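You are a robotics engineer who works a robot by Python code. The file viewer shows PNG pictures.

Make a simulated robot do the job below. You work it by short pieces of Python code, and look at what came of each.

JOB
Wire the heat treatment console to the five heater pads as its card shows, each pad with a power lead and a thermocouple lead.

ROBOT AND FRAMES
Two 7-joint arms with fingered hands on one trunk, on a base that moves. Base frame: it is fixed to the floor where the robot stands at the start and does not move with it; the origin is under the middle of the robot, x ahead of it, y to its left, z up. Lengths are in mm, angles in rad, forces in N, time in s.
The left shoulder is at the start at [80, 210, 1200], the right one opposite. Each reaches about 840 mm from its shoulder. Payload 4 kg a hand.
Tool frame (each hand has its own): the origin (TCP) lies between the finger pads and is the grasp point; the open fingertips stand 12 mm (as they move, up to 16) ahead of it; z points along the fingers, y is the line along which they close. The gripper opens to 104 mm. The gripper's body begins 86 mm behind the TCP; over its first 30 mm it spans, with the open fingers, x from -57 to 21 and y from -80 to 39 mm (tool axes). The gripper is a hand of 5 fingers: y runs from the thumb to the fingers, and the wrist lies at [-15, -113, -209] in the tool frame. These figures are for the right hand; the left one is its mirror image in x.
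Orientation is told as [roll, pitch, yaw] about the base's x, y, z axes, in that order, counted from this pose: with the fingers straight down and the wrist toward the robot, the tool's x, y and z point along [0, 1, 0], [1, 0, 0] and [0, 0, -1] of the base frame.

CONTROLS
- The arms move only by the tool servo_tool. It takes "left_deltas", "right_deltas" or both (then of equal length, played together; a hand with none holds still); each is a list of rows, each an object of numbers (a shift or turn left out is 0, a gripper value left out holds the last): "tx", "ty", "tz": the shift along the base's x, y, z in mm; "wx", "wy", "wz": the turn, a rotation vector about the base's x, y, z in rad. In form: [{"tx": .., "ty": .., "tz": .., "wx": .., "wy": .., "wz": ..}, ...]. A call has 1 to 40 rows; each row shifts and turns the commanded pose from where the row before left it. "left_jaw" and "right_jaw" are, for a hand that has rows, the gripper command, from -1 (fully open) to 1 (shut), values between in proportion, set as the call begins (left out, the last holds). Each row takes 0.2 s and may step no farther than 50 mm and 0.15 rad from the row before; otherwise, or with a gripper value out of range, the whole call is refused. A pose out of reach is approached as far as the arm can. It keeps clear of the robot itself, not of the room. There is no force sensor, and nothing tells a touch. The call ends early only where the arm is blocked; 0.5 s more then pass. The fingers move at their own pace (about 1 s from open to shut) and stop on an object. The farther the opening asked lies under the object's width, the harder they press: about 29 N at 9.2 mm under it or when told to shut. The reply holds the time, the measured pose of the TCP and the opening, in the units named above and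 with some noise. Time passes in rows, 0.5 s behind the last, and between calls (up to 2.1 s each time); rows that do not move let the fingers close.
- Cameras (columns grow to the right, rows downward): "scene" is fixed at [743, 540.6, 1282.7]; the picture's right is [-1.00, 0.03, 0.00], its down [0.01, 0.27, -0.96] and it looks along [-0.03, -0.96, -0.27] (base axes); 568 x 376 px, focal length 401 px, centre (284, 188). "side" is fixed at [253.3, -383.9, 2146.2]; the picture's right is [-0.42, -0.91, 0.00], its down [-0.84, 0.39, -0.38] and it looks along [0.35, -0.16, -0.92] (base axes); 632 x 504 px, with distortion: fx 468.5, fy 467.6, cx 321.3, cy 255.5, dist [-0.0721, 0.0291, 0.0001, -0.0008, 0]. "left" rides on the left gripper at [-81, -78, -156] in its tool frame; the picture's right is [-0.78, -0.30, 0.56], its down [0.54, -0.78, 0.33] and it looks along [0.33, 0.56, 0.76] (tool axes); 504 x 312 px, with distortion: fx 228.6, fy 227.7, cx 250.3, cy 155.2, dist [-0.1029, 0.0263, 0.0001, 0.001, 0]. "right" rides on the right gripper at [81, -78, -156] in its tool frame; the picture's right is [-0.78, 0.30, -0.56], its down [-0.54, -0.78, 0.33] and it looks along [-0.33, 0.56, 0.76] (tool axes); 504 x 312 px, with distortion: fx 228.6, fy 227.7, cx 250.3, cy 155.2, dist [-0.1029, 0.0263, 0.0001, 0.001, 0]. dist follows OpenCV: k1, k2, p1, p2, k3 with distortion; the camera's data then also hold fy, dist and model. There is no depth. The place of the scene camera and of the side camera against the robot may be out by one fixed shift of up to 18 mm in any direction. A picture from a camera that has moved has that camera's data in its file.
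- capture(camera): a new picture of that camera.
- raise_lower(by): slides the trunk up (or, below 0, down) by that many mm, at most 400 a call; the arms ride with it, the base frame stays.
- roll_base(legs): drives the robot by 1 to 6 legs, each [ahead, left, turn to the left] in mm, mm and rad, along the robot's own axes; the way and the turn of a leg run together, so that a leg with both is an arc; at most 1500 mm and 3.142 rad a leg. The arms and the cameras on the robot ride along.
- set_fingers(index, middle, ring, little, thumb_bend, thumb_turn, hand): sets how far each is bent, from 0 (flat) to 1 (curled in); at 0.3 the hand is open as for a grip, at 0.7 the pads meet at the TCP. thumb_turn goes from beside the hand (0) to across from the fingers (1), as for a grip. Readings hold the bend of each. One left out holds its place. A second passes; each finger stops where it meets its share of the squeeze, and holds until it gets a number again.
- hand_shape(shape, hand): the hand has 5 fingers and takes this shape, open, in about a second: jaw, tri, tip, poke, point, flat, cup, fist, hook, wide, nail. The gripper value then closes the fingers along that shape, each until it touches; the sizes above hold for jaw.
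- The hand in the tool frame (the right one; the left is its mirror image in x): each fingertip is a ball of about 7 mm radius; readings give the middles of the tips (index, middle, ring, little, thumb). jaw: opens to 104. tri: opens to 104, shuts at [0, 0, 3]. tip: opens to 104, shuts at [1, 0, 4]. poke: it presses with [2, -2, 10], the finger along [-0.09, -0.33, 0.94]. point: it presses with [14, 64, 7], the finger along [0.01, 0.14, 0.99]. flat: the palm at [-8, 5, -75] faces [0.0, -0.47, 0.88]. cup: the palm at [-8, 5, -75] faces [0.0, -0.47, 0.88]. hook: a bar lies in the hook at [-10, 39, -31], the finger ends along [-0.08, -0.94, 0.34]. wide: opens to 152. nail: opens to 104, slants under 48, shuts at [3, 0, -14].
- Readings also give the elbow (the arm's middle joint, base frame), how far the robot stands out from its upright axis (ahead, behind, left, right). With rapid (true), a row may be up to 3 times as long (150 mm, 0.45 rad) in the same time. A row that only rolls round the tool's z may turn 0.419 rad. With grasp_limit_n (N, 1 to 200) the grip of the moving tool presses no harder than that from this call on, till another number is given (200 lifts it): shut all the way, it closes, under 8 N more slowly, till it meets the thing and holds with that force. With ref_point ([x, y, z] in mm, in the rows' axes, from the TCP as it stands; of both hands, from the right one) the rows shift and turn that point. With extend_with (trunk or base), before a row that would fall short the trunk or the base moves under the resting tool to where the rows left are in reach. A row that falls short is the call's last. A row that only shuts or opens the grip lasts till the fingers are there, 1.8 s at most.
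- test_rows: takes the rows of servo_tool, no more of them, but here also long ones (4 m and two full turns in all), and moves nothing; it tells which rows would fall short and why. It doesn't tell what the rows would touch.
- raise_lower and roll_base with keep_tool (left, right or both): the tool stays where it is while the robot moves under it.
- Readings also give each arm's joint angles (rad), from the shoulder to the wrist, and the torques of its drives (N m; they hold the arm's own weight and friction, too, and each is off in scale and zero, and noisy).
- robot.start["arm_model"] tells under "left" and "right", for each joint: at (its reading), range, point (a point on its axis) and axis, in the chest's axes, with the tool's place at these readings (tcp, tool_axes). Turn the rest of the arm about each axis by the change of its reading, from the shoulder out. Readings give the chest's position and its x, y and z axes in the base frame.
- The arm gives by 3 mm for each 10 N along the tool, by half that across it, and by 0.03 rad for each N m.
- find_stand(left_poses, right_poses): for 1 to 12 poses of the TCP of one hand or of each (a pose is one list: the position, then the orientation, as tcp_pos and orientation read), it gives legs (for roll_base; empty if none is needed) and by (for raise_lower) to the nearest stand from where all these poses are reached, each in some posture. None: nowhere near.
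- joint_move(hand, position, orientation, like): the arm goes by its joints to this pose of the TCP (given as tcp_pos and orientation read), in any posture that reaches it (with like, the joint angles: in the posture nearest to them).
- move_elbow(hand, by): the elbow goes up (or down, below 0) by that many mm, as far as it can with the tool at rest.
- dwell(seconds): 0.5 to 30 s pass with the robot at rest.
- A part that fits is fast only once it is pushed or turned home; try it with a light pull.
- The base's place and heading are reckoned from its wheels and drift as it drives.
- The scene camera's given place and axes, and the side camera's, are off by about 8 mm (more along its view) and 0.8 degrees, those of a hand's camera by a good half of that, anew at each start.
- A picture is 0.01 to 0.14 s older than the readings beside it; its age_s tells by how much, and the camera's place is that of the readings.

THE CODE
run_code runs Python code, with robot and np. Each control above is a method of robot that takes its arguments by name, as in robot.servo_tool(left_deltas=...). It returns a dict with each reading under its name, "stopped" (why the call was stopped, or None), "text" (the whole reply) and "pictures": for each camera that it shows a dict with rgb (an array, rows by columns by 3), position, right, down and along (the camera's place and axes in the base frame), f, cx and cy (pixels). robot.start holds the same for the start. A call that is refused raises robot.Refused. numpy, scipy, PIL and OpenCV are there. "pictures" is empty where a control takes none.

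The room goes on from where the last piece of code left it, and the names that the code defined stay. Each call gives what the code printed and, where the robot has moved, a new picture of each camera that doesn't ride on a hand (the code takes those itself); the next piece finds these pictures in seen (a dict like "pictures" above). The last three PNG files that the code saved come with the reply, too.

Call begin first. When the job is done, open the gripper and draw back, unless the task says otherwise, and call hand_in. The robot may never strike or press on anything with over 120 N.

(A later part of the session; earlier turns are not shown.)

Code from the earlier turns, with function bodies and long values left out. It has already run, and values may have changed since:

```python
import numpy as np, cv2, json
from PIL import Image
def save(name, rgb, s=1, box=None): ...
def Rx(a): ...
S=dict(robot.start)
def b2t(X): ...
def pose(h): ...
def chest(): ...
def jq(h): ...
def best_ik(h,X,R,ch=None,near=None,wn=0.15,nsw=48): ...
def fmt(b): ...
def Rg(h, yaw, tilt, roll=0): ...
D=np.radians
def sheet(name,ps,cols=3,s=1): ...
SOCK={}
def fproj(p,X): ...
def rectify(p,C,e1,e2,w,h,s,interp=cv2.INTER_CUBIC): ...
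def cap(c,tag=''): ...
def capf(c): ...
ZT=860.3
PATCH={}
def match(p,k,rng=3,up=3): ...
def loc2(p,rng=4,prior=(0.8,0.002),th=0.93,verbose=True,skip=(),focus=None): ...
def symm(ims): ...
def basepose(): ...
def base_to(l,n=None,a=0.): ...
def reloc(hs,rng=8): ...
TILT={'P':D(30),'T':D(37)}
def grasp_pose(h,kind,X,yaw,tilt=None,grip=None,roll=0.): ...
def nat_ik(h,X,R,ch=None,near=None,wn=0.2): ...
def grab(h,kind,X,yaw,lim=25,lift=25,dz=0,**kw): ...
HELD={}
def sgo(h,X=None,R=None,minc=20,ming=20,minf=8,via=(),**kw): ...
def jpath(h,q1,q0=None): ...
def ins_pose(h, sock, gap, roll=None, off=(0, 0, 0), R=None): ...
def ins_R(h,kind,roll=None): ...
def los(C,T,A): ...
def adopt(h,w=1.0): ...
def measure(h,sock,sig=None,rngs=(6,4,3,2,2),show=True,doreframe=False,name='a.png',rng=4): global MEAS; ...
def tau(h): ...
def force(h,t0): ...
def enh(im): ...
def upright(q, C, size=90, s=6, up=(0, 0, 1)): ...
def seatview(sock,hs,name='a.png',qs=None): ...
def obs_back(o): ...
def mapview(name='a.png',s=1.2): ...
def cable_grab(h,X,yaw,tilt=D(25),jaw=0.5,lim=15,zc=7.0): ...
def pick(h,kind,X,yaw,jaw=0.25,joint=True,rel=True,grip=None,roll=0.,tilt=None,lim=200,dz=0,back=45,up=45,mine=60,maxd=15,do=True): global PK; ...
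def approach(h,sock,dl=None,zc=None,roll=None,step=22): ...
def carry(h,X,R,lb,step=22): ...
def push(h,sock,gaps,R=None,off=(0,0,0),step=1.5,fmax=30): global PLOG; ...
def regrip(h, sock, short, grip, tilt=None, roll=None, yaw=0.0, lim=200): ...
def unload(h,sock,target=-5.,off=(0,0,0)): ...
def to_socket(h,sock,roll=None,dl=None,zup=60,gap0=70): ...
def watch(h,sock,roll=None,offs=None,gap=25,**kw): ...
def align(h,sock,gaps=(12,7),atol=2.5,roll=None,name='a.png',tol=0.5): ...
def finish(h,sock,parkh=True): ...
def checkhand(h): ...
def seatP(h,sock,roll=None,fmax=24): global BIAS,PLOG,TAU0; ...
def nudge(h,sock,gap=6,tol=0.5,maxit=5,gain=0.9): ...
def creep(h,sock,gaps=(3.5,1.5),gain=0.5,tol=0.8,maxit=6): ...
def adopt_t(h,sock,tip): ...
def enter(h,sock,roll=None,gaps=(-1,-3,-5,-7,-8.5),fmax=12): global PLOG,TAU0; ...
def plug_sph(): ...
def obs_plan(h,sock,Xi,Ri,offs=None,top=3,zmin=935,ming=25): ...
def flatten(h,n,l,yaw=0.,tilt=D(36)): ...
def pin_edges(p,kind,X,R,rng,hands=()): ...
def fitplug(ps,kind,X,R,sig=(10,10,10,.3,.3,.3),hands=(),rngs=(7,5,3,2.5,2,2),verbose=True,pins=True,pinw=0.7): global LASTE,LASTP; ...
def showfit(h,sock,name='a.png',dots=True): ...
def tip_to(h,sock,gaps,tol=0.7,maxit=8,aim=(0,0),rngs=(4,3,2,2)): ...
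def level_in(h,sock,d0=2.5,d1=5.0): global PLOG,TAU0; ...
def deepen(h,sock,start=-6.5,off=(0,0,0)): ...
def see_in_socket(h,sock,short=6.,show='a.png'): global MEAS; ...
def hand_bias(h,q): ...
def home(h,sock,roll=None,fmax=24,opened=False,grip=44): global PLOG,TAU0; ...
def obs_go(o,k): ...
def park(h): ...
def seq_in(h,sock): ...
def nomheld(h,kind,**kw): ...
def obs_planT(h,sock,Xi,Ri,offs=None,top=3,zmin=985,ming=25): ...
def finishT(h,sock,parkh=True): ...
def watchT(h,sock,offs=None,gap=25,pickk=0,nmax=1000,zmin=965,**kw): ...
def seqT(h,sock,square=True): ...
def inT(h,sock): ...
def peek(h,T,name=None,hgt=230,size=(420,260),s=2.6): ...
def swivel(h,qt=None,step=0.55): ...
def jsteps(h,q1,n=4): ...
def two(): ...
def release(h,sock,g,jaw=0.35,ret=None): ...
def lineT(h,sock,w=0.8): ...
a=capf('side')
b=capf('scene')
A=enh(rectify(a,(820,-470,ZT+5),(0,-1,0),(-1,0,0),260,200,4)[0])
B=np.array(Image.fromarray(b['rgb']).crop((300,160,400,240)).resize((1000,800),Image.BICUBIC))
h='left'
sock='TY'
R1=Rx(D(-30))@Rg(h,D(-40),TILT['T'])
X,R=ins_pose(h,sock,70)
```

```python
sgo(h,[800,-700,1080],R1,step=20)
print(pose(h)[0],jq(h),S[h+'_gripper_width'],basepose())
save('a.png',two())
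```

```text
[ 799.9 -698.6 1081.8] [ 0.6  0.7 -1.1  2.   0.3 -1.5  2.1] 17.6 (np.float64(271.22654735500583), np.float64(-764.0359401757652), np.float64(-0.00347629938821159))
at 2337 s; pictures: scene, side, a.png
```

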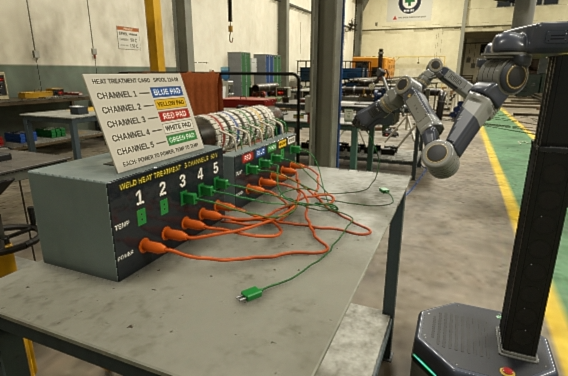

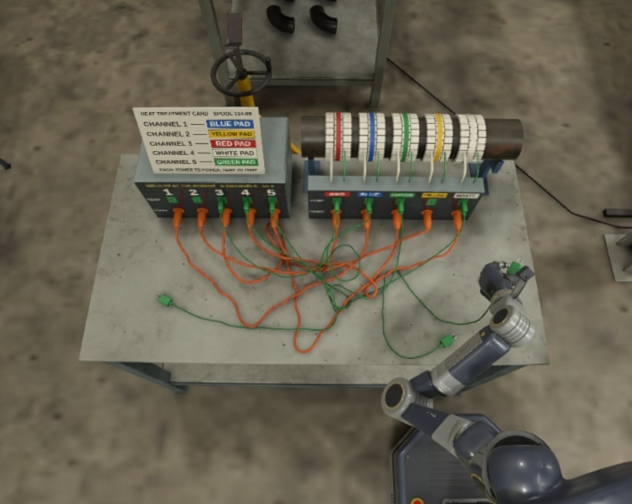

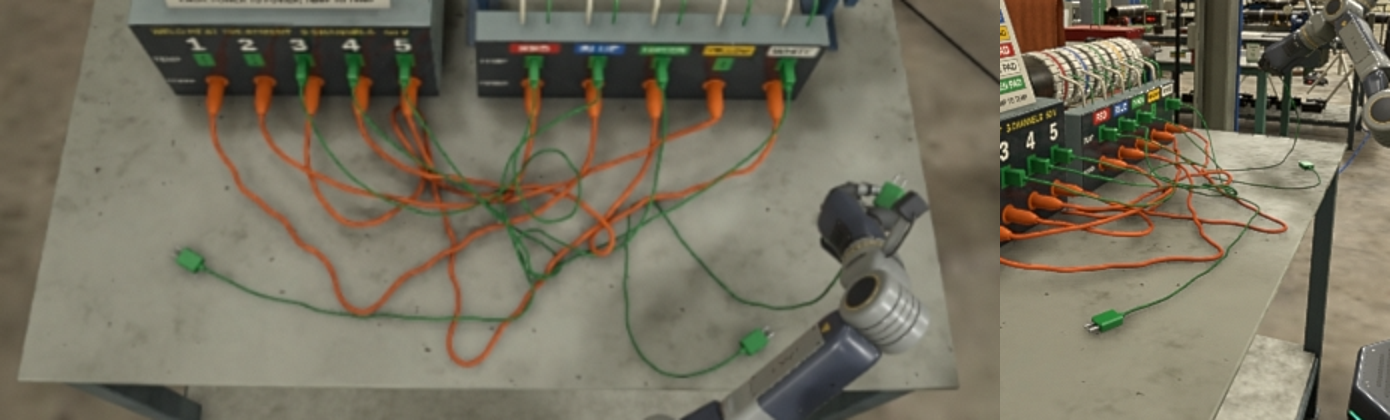

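```python
X,R=ins_pose(h,sock,70)
carry(h,X+[-25,0,80],R,SOCK[sock][1]+30)
print(pose(h)[0],jq(h),S[h+'_gripper_width'],basepose())
reloc([h],rng=14)
save('a.png',two());save('b.png',cap(h)['rgb'],2)
```

```text
base [317.626, -646.189, -0.0] dt 2.8
base [320.987, -502.745, -0.002] dt 2.7
[ 912.2 -536.9 1055.8] [ 0.3  0.6 -0.7  1.6  0.8 -1.2  2.8] 17.6 (np.float64(320.9874462136407), np.float64(-502.74517695444376), np.float64(-0.002476299388211256))
loc2 left 3 LG LY LW med 0.07 max 0.11 [-2.1  1.2 -0.7] [0.6 0.9 1.1]
reframe [ 2.  -1.4  0.3] yaw 0.0000
at 2347 s; pictures: scene, side, a.png, b.png
```

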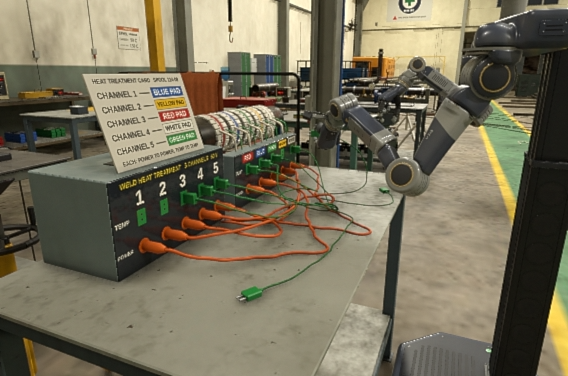

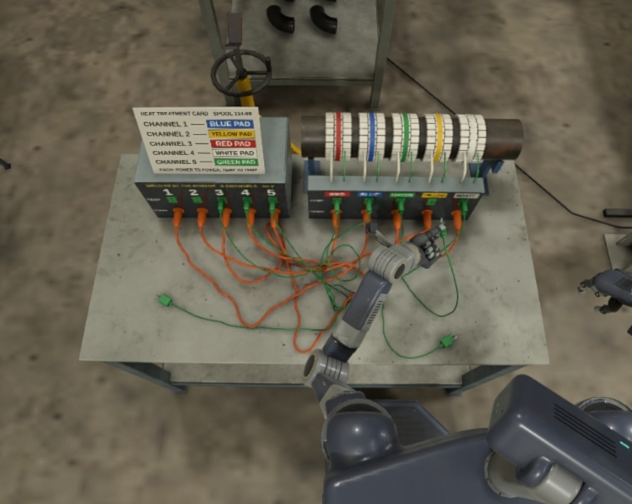

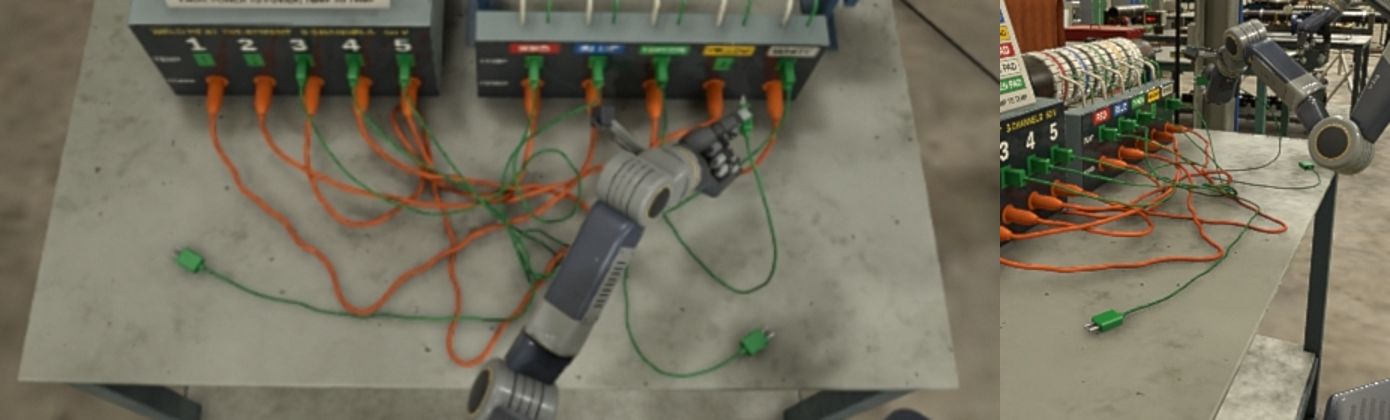

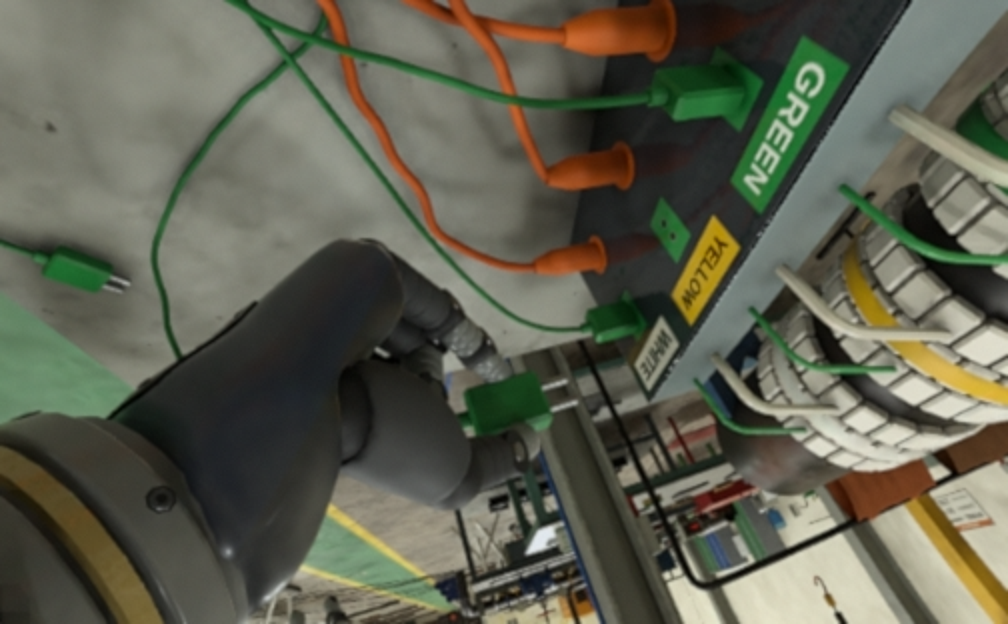

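```python
X,R=ins_pose(h,sock,28)
sgo(h,X+[0,0,65],R,step=15,minc=10)
sgo(h,X+[0,0,25],R,step=10,minc=10,hold=2)
save('b.png',cap(h)['rgb'],2)
sgo(h,X+[0,0,0],R,step=8,minc=10,hold=2)
save('c.png',cap(h)['rgb'],2);save('a.png',two())
print(pose(h)[0],jq(h),S[h+'_gripper_width'])
```

```text
[ 978.1 -536.2  976.4] [ 0.2  0.7 -0.6  1.2  0.9 -1.   2.5] 17.6
at 2352 s; pictures: scene, side, b.png, c.png, a.png
```

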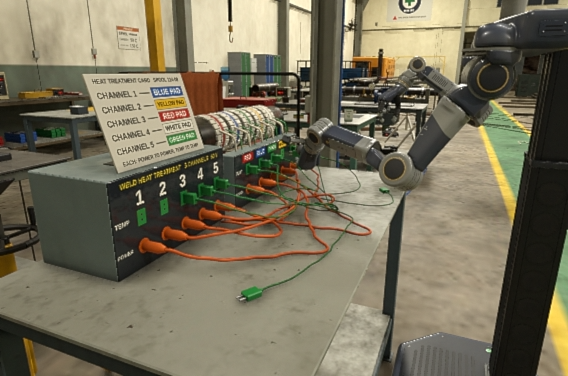

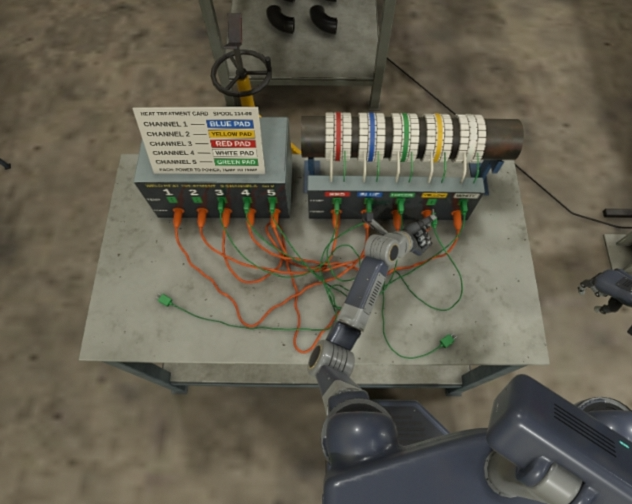

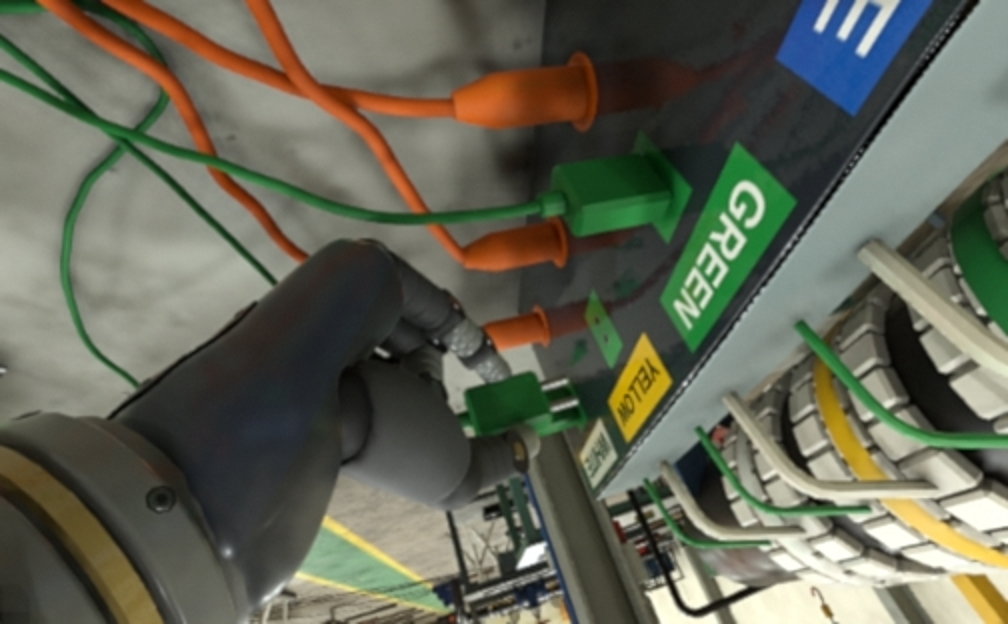

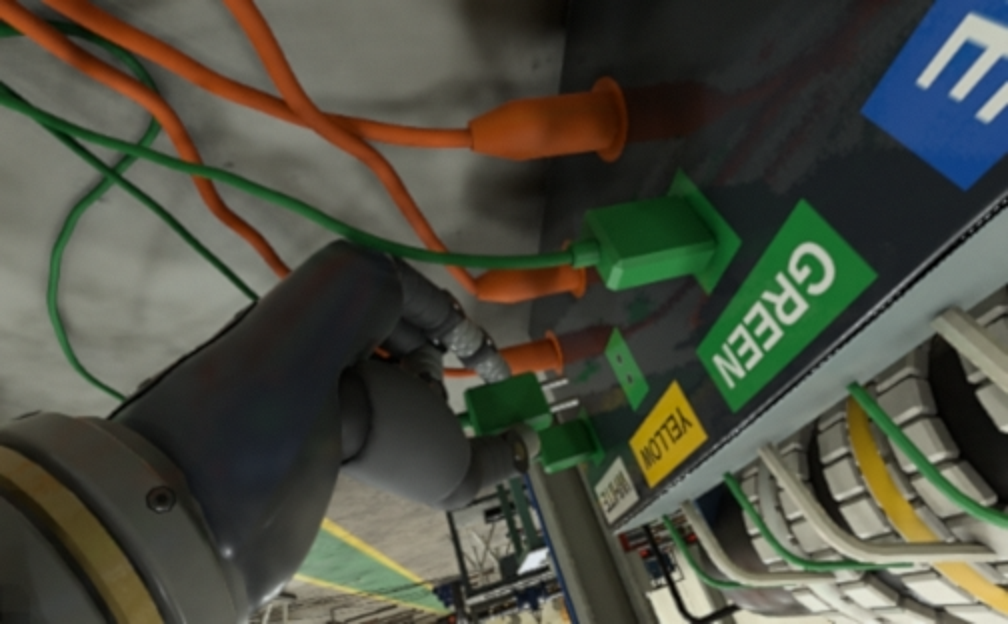

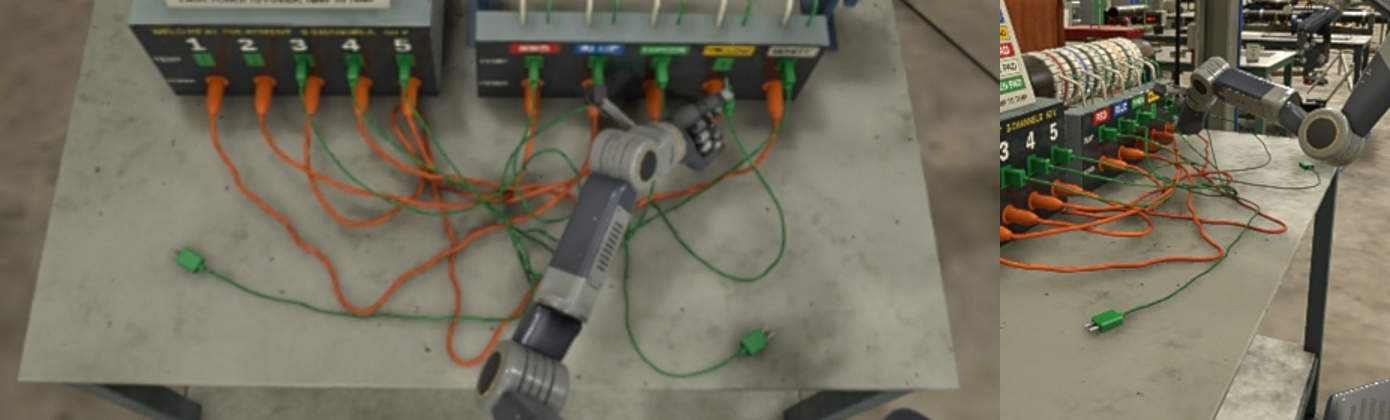

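```python
watchT(h,sock,zmin=990)
```

```text
loc2 left 2 LY LW med 0.03 max 0.03 [ 0.7 -0.4 -0.5] [1.3 0.  1.2]
reloc failed
[ 910.3 -617.9 1007.9] q=[0.52, 1.15, -0.99, 0.9, 1.51, -1.46, 0.75] m=0.55 cl=140 cb=159 el=[624.0, -862.0, 1123.0] c 64 g 49 [ -78. -150.  210.] (300, 70)
loc2 left 1 LY med 0.00 max 0.00 [-0.2 -0.1  0.1] [-0.1 -0.  -0.1]
loc2 right no match
reloc failed
loc [(1, [0.0, 0.2, -0.9]), (0, [0.0, 0.0, 0.0])] code24:24: RuntimeWarning: Mean of empty slice.
  A=np.array(A);B=np.array(B);ca=A.mean(0)
numpy/_core/_methods.py:144: RuntimeWarning: invalid value encountered in scalar divide
  ret = ret.dtype.type(ret / rcount)
code24:26: RuntimeWarning: Mean of empty slice.
  t=B.mean(0)-ca;t[2]*=0.3
Traceback (most recent call last):
  File "code223", line 1, in <module>
    watchT(h,sock,zmin=990)
    ~~~~~~^^^^^^^^^^^^^^^^^
  File "code148", line 8, in watchT
    measure(h,sock,doreframe=True,rng=5,sig=(4,3,5,.06,.2,.1),rngs=(8,6,4,3,2,2))
    ~~~~~~~^^^^^^^^^^^^^^^^^^^^^^^^^^^^^^^^^^^^^^^^^^^^^^^^^^^^^^^^^^^^^^^^^^^^^^
  File "code49", line 11, in measure
    ii=[i for i in(0,1) if len(qs[i]['M'])>=3];reframe([qs[i] for i in ii],[ps[i] for i in ii])
                                               ~~~~~~~^^^^^^^^^^^^^^^^^^^^^^^^^^^^^^^^^^^^^^^^^
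  File "code24", line 26, in reframe
    t=B.mean(0)-ca;t[2]*=0.3
                   ~^^^
IndexError: invalid index to scalar variable.
at 2359 s; pictures: scene, side
```

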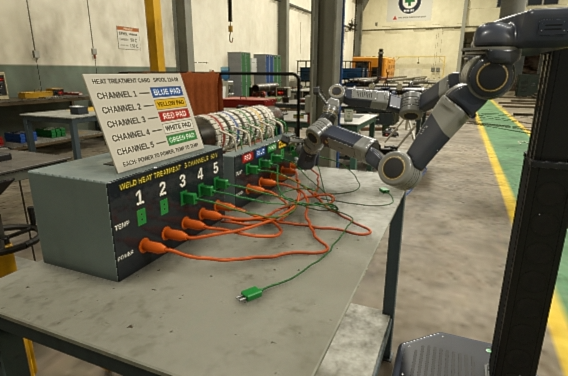

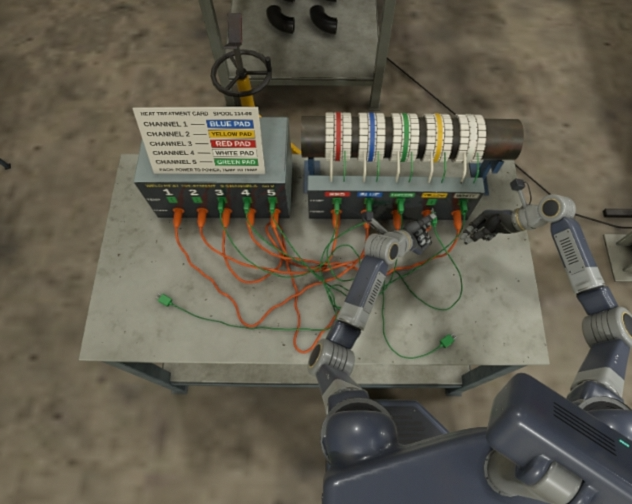

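```python
pl,pr=cap('left'),cap('right');sheet('a.png',[pl,pr],2,1.6)
```

```text
at 2359 s; pictures: a.png
```

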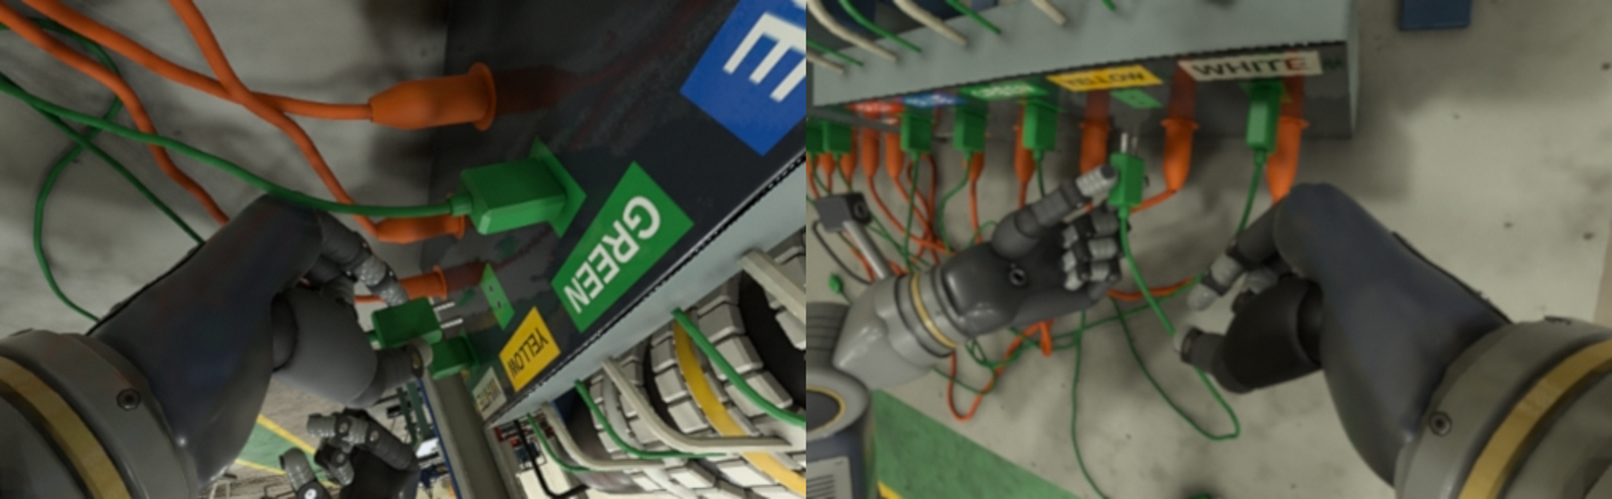

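```python
print(list(PATCH))
for p in (pl,pr):
    for k in PATCH:
        m=match(p,k,6)
        if m: print(p['cam'],k,round(m['ncc'],3),m['uv'],m['uv']-fproj(p,m['X'][None])[0])
```

```text
['P1', 'T1', 'L1', 'P2', 'T2', 'L2', 'P3', 'T3', 'L3', 'P4', 'T4', 'L4', 'P5', 'T5', 'L5', 'PR', 'TR', 'LR', 'PB', 'TB', 'LB', 'PG', 'TG', 'LG', 'PY', 'TY', 'LY', 'PW', 'TW', 'LW', 'H0', 'H1', 'H2', 'H3', 'H4', 'H5', 'tc', 'tp']
left PG 0.549 [299.4  60.2] [0.8 0.5]
left TG 0.385 [343.6 116.9] [1.9 1.8]
left LG 0.927 [375.1 160. ] [1.  1.3]
left PY 0.321 [283.8 135.6] [0.5 1.6]
left TY 0.821 [309.6 185.4] [0.5 1.4]
left LY 0.954 [326.6 219. ] [0.4 1.2]
left PW 0.305 [274.4 175.1] [-0.  -0.7]
left LW 0.908 [303.8 245.6] [0.2 1.1]
right LR 0.852 [44.3 67.6] [ 0.1 -0.8]
right PB 0.286 [134.6  80.1] [-3.6 -1.6]
right LB 0.921 [78.8 63. ] [ 1.1 -1. ]
right PG 0.5 [179.6  79.2] [-0.  -0.6]
right LG 0.928 [123.7  57.2] [ 1.3 -1.1]
right PY 0.66 [233.   77.7] [ 0.8 -0.6]
right TY 0.873 [206.6  61.8] [ 1.5 -0.9]
right LY 0.919 [186.8  50.2] [ 2.  -0.9]
right LW 0.861 [277.5  42.6] [ 2.6 -0.9]
at 2359 s; pictures: none, as the robot has not moved
```

```python
o='right'
Xi,Ri=ins_pose(h,sock,-14)
offs=[(dn,-dl,dz) for dn in(-110,-130,-150) for dl,dz in((80,170),(110,130),(110,180),(150,160),(130,150),(150,210))]
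c=obs_planT(h,sock,Xi,Ri,offs=offs,top=8,zmin=990)
print(jq(o))
```

```text
-0.25 [ 905.9 -632.1  996.2] q=[0.64, 1.08, -1.05, 1.08, 1.43, -1.34, 0.63] m=0.67 cl=169 cb=162 el=[600.0, -881.0, 1109.0] c 72 g 47 [-110. -150.  210.] (300, 70)
-0.26 [ 891.6 -600.8 1011. ] q=[0.69, 1.02, -1.08, 1.24, 1.43, -1.3, 1.05] m=0.71 cl=177 cb=158 el=[583.0, -884.0, 1093.0] c 95 g 52 [-110. -150.  210.] (300, 70)
-0.26 [ 921.8 -641.5  992.7] q=[0.69, 1.03, -1.07, 1.23, 1.22, -1.26, 0.95] m=0.74 cl=182 cb=160 el=[586.0, -886.0, 1098.0] c 70 g 32 [-110. -150.  210.] (340, 100)
-0.26 [1035.2 -525.6 1097. ] q=[0.39, 1.6, -1.87, 1.33, 0.62, -0.41, -1.17] m=0.56 cl=205 cb=173 el=[671.0, -845.0, 1275.0] c 27 g 31 [-150. -110.  130.] (300, 70)
-0.27 [ 903.6 -613.2 1003.4] q=[0.7, 0.99, -1.07, 1.36, 1.19, -1.31, 1.38] m=0.70 cl=171 cb=156 el=[578.0, -883.0, 1087.0] c 96 g 53 [-110. -150.  210.] (340, 100)
-0.27 [ 888.9 -569.8 1031.7] q=[0.7, 0.97, -1.08, 1.37, 1.4, -1.25, 1.49] m=0.75 cl=167 cb=153 el=[575.0, -881.0, 1082.0] c 111 g 39 [-110. -150.  210.] (300, 70)
-0.28 [ 895.7 -583.4 1020.6] q=[0.67, 0.96, -1.06, 1.44, 1.17, -1.35, 1.81] m=0.66 cl=164 cb=151 el=[579.0, -875.0, 1081.0] c 109 g 45 [-110. -150.  210.] (340, 100)
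-0.28 [ 916.1 -633.   995.3] q=[0.67, 0.96, -1.05, 1.45, 0.89, -1.4, 1.74] m=0.61 cl=163 cb=150 el=[580.0, -874.0, 1080.0] c 89 g 37 [-110. -150.  210.] (380, 150)
[ 0.6  1.2 -1.1  0.9  1.6 -1.4  0.8]
at 2359 s; pictures: none, as the robot has not moved
```

```python
k=c[0]
sgo(o,k[1],k[2],hold=2,ming=15)
d=list(loc2.__defaults__);print(d);d[2]=0.90;loc2.__defaults__=tuple(d)
reloc([h,o],rng=6)
X,R=ins_pose(h,sock,25);sgo(h,X,R,step=10,hold=2,minc=10)
measure(h,sock,doreframe=False,rng=5,sig=(4,3,5,.06,.2,.1),rngs=(8,6,4,3,2,2))
```

```text
[4, (0.8, 0.002), 0.93, True, (), None]
loc2 left 3 LG LY LW med 0.04 max 0.09 [ 0.1 -0.6 -0.9] [1.3 0.2 1.1]
loc2 right 6 LR LB LG TY LY LW med 0.11 max 0.28 [-1.5  1.5  0.3] [-0.9  0.3  2.8]
reframe [ 1.3 -1.   0.1] yaw -0.0020
loc [(3, [0.8, -0.7, 1.0]), (6, [-0.4, 0.6, 0.1])] TIP [-24.7   0.5   3.2] yaw 1.8 pitch 0.4 roll 1.3 hand-cmd [-0.1  1.2  1.1] edges [52, 41] w 17.6
at 2361 s; pictures: scene, side, a.png
```

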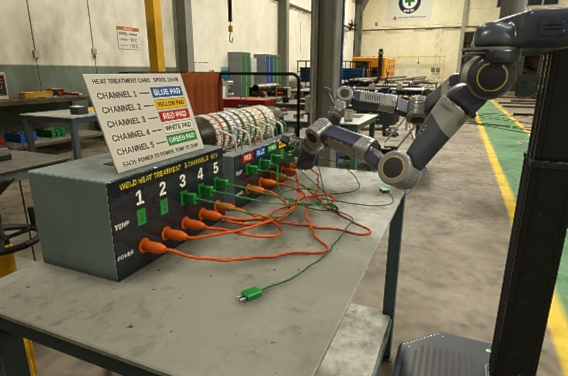

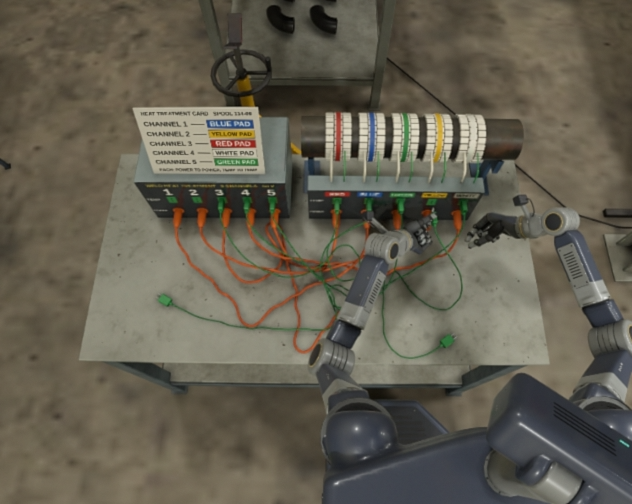

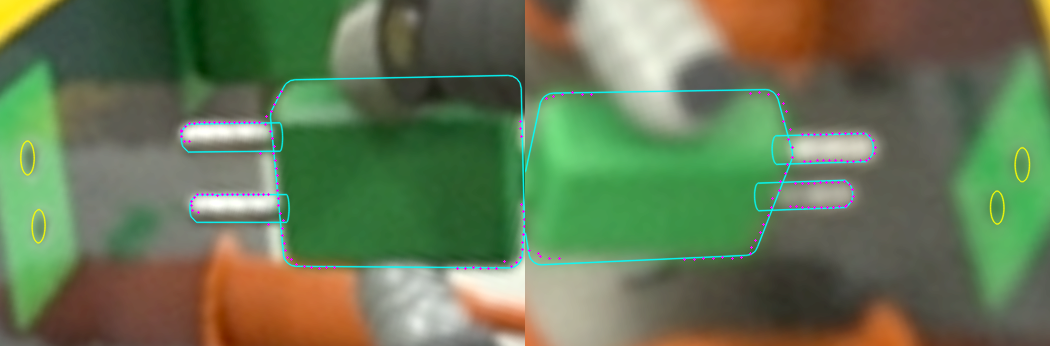

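```python
lineT(h,sock)
```

```text
clear at seat 23
loc [(3, [1.2, -0.0, 0.5]), (5, [-0.3, 0.8, 0.1])] TIP [-17.9   0.    1.3] yaw 0.7 pitch -0.2 roll 0.2 hand-cmd [-0.1  0.5  1.7] edges [59, 40] w 17.6
loc [(2, [0.8, 0.1, -0.8]), (5, [-0.3, 0.7, 0.0])] TIP [-11.4   0.3  -0.8] yaw 0.8 pitch -0.9 roll 0.4 hand-cmd [-0.1  1.5  1.2] edges [59, 42] w 17.6
loc [(2, [1.1, -0.2, 0.5]), (5, [-0.3, 0.7, 0.0])] TIP [-6.6  0.3 -0.7] yaw 0.8 pitch -0.8 roll 1.4 hand-cmd [-0.   1.3  0.6] edges [59, 41] w 17.6
loc [(2, [-0.1, -1.1, 0.9]), (5, [-0.4, 0.7, 0.0])] TIP [-3.5 -0.1 -0.2] yaw 0.6 pitch -1.1 roll 1.3 hand-cmd [-0.2  0.9  0.8] edges [58, 41] w 17.6
at 2366 s; pictures: scene, side, a.png
```

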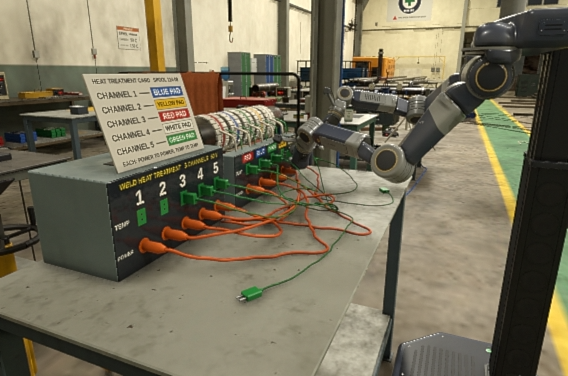

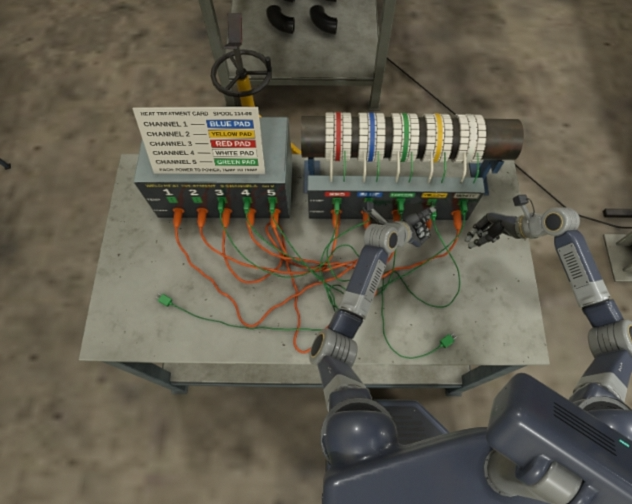

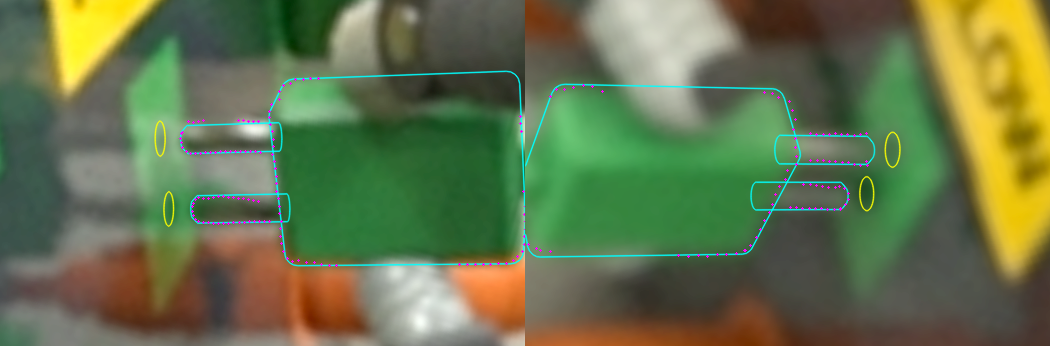

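```python
print(inT(h,sock))
```

```text
depth:dev/F 0:0.1/1(-1,-1) 2:-1.4/1(-0,0) 4:-0.1/2(-1,-1) 6:-0.5/3(-1,0) 8:-1.0/0(-0,-1) w 16.3 [[-2.6, 13.8, 3.3], [-2.1, -19.1, 3.7]]
loc [(2, [0.1, -0.9, 0.5]), (4, [-0.3, 0.9, -0.0])] TIP [ 6.8 -0.1 -0.4] yaw -0.7 pitch -4.0 roll 1.9 hand-cmd [0.  2.2 2.1] edges [41, 32] w 16.3
depth:dev/F 10:-2.9/2(-1,-3) 11:-4.0/5(-2,-3) 12:-3.6/7(-2,-3) 14:-4.3/9(-2,-3) 16:-5.0/11(-3,-3) 17:-4.9/12(-3,-3) 18:-4.9/11(-2,-3) 20:-5.1/10(-1,-3) 22:-6.5/12(-2,-3) 23:-7.7/15(-2,-2) 24:-7.8/16(-3,-3) LIMIT w 15.3 [[-1.2, 13.2, 3.5], [3.5, -18.5, 3.0]]
in socket: face [-0.3 -1.6 -0.1] tail [-25.2  -0.5   0.1] edges [24, 22]
True
at 2382 s; pictures: scene, side, a.png, b.png
```

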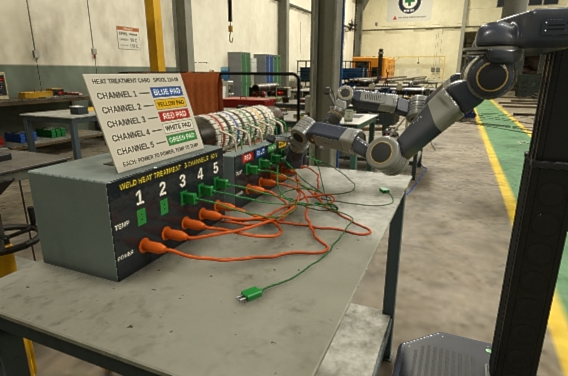

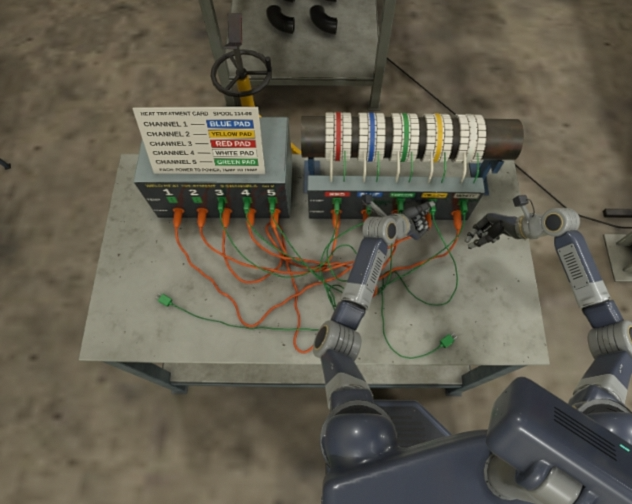

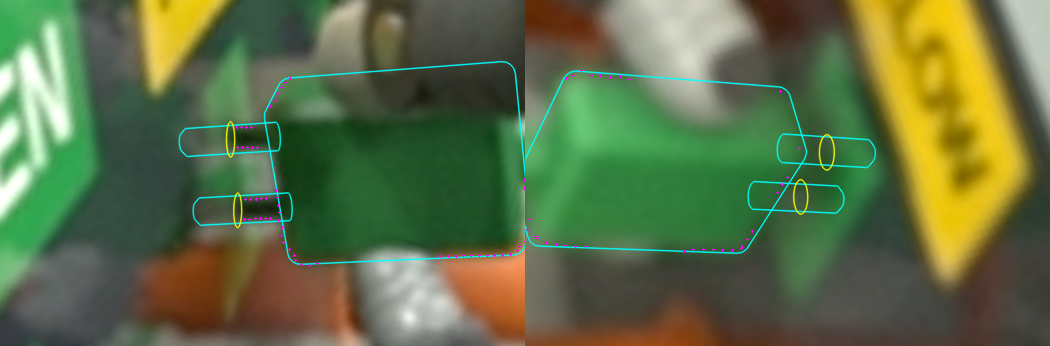

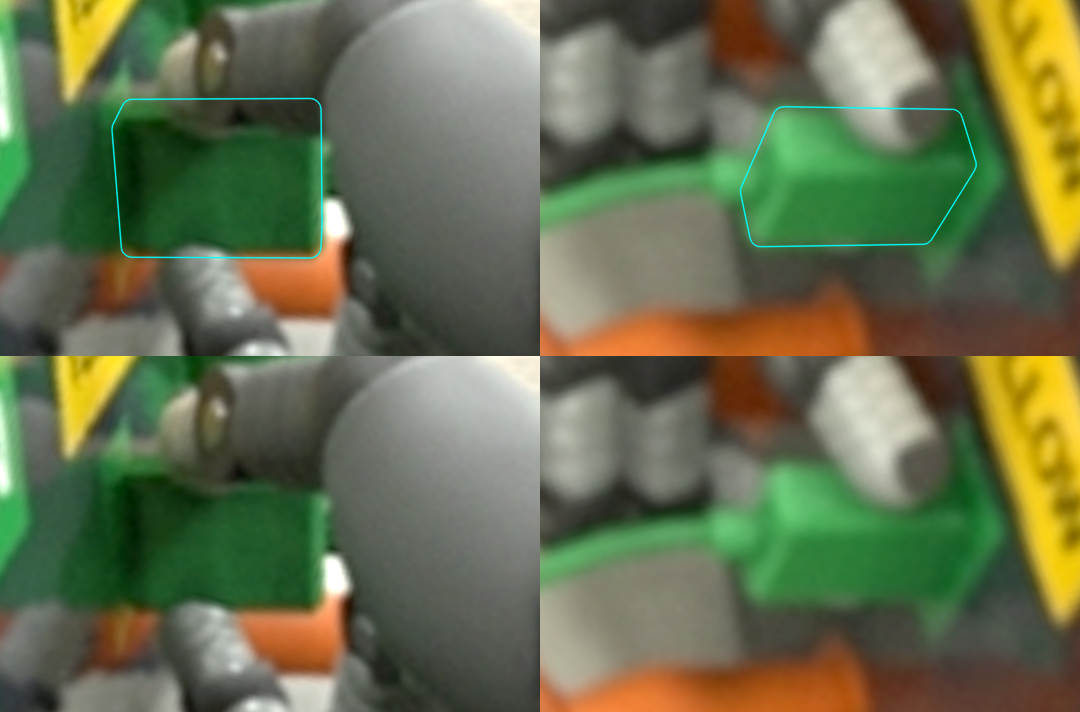

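```python
finishT(h,sock)
mapview('a.png')
```

```text
pulled with 5.2 N at 13.9 dev [ 2.1  2.6 -0.7]
at 2400 s; pictures: scene, side, b.png, a.png
```

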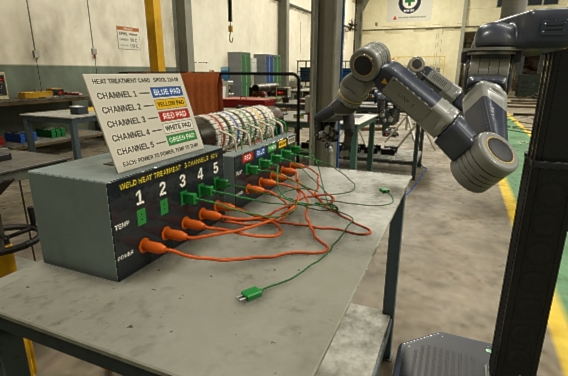

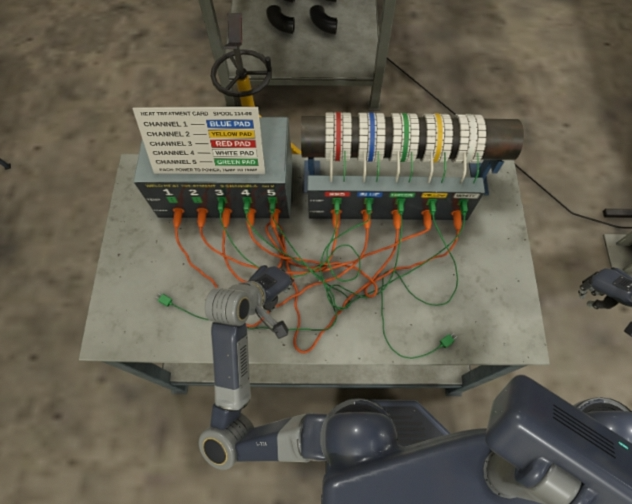

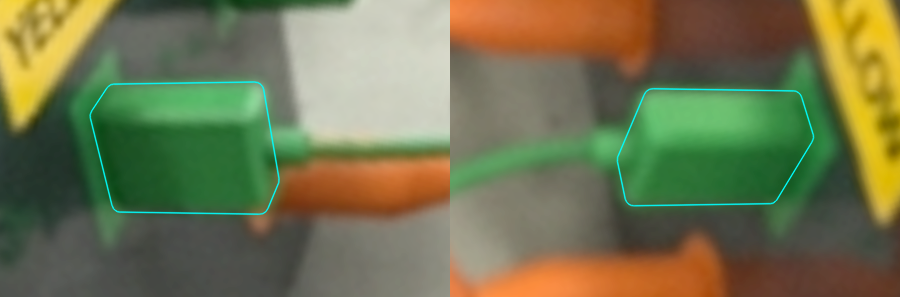

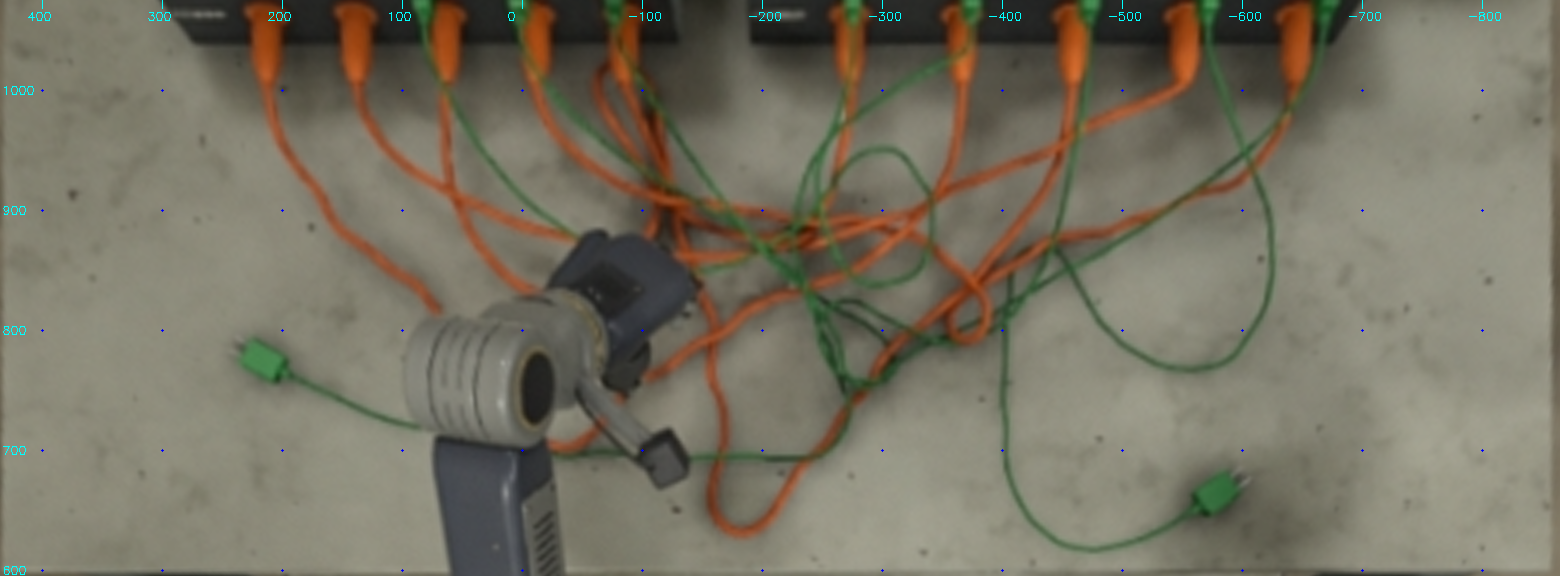

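```python
h='left'
Xg,R=grasp_pose(h,'T',(680,-595),D(-53))
ch0=chest();print(ch0)
```

```text
(array([ 320.1, -505.2, 1257.8]), array([[ 1., -0.,  0.],
       [ 0.,  1.,  0.],
       [-0.,  0.,  1.]]))
at 2400 s; pictures: none, as the robot has not moved
```

```python
for n in (230,270,320):
    for l in (-505,-560,-620,-700):
        b=nat_ik(h,Xg,R,ch=(np.array([n,l,1258.]),ch0[1]));print(n,l,fmt(b) if b else None)
```

```text
230 -505 q=[0.2, 0.44, -1.49, 1.62, -0.41, -1.41, 2.22] m=0.60 cl=146 cb=45 el=[427.0, -247.0, 986.0]
230 -560 q=[0.6, 0.49, -1.82, 1.76, -0.37, -1.36, 2.22] m=0.65 cl=146 cb=51 el=[417.0, -249.0, 996.0]
230 -620 q=[0.95, 0.6, -2.08, 1.87, -0.34, -1.26, 2.22] m=0.49 cl=146 cb=57 el=[396.0, -253.0, 1015.0]
230 -700 q=[1.29, 0.78, -2.26, 1.96, -0.28, -1.06, 2.21] m=0.31 cl=146 cb=75 el=[353.0, -273.0, 1052.0]
270 -505 q=[0.22, 0.56, -1.74, 1.7, -0.33, -1.56, 2.43] m=0.45 cl=120 cb=39 el=[502.0, -238.0, 1006.0]
270 -560 q=[0.55, 0.62, -2.01, 1.84, -0.33, -1.51, 2.45] m=0.50 cl=136 cb=39 el=[493.0, -237.0, 1019.0]
270 -620 q=[0.86, 0.73, -2.24, 1.96, -0.34, -1.4, 2.47] m=0.32 cl=146 cb=39 el=[473.0, -238.0, 1043.0]
270 -700 q=[1.19, 0.93, -2.43, 2.05, -0.36, -1.18, 2.49] m=0.14 cl=146 cb=40 el=[426.0, -251.0, 1090.0]
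320 -505 q=[0.3, 0.37, -1.81, 1.77, -0.53, -1.61, 2.37] m=0.40 cl=102 cb=-11 el=[498.0, -241.0, 979.0]
320 -560 q=[0.62, 0.54, -2.17, 1.91, -0.45, -1.61, 2.48] m=0.39 cl=110 cb=-11 el=[520.0, -239.0, 1006.0]
320 -620 q=[0.61, 0.89, -2.4, 2.04, -0.27, -1.62, 2.81] m=0.17 cl=146 cb=-11 el=[589.0, -257.0, 1081.0]
320 -700 None
at 2400 s; pictures: none, as the robot has not moved
```

```python
base_to(-545,220)
pick(h,'T',(680,-595),D(-53),lim=25,jaw=0.28,do=False)
print(PK,np.degrees(PK[1]))
```

```text
base [221.98, -546.841, 0.002] dt 2.3
q=[0.74, 0.55, -1.95, 1.93, -0.35, -1.45, 2.21] m=0.56 cl=186 cb=43 el=[407.0, -212.0, 1005.0]
loc2 left no match
reloc failed
loc2 left no match
fit [ 673.  -589.8  866.7] axis [0.57, -0.821, -0.005] [84] [54]
yaw -55.2
look first
(array([ 673. , -589.8,  866.7]), np.float64(-0.9640157675275335)) -55.23403486339238
at 2407 s; pictures: scene, side, a.png
```

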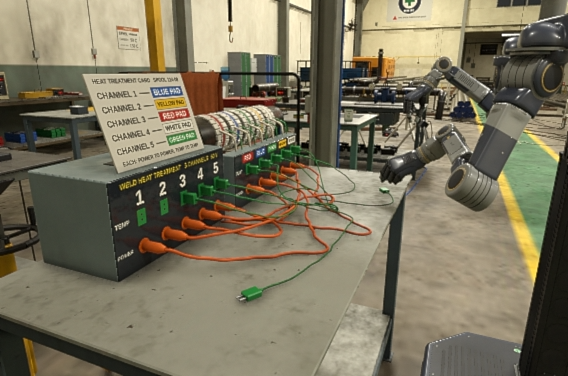

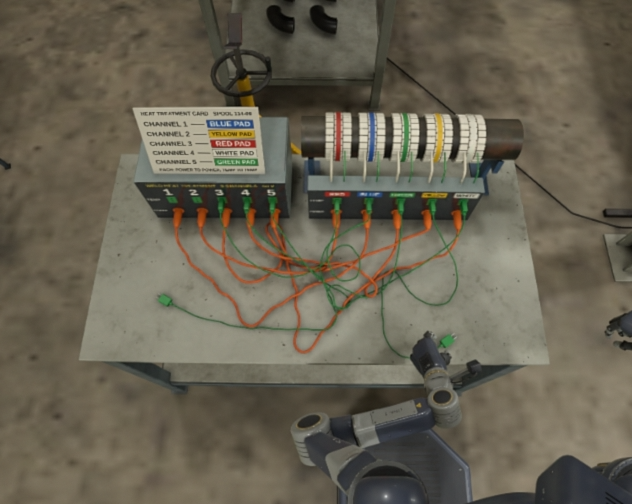

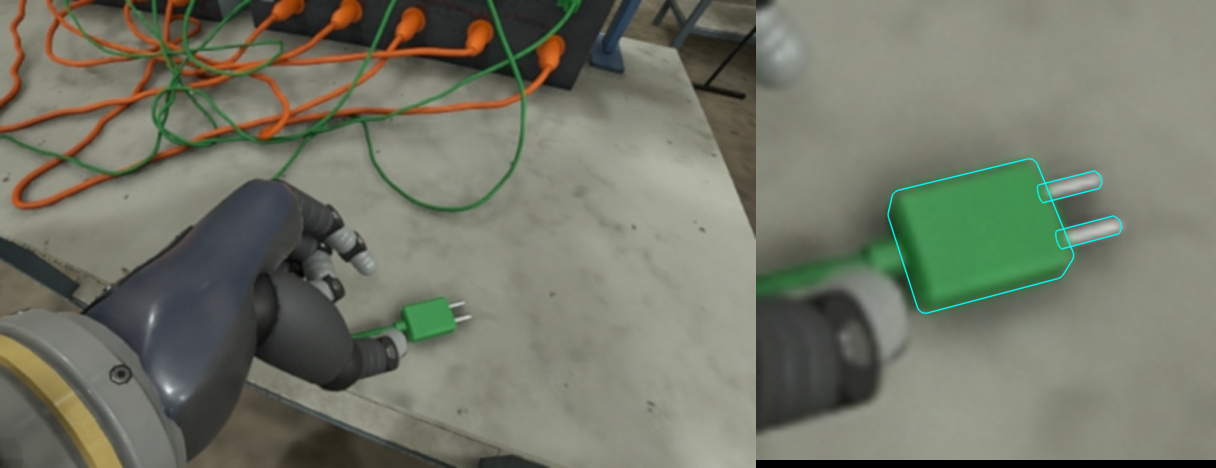

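```python
grab(h,'T',*PK,lim=25);checkhand(h);print(HELD[h],jq(h),S['left_elbow'] if 'left_elbow' in S else '')
```

```text
down err [-0.6  1.1  0.8]
width 22.9 [[-0.7, 16.9, 3.2], [8.3, -3.5, -58.2], [-0.8, -16.8, 3.2]]
width 22.8 [[-0.7, 16.9, 3.2], [7.8, -3.4, -59.1], [-0.8, -16.8, 3.2]]
in hand: shift [1.2 0.2 0.2] turn deg [ 1.3  0.7 -0.7] edges 55 w 22.8
('T', array([-14.6,  -0.3,  16.2]), array([[-0.8, -0. , -0.6],
       [ 0. ,  1. ,  0. ],
       [ 0.6, -0. , -0.8]])) [ 0.6  0.5 -1.8  1.8 -0.3 -1.4  2.1] [270.9, -394.2, 995.8]
at 2413 s; pictures: scene, side, p.png
```

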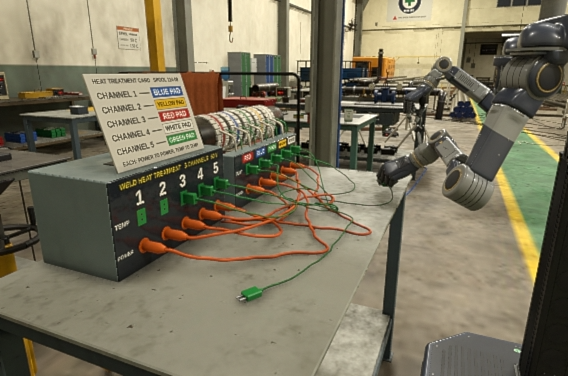

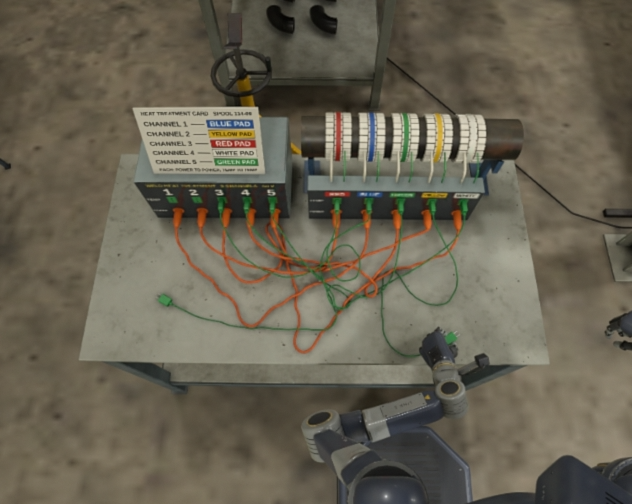

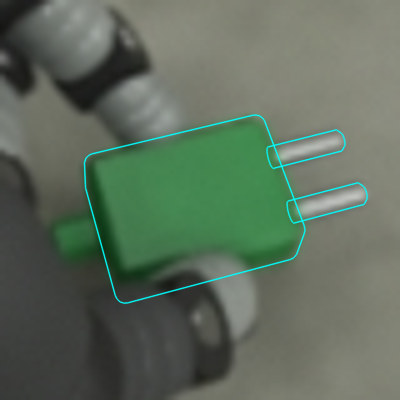

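```python
R1=Rg(h,D(-45),TILT['T'])
sgo(h,[680,-560,980],R1,step=15);print(jq(h),b2t(S['left_elbow']))
R2=Rx(D(-15))@Rg(h,D(-35),TILT['T'])
sgo(h,[660,-480,1100],R2,step=15);print(jq(h),b2t(S['left_elbow']),S[h+'_gripper_width'])
save('a.png',two())
```

```text
[ 0.3  0.6 -1.4  1.9 -0.2 -1.7  2.1] [ 454.1 -274.8 1010.6]
[-0.1  0.5 -0.5  2.3 -0.3 -2.   1.7] [ 423.9 -339.9  983.4] 23.2
at 2418 s; pictures: scene, side, a.png
```

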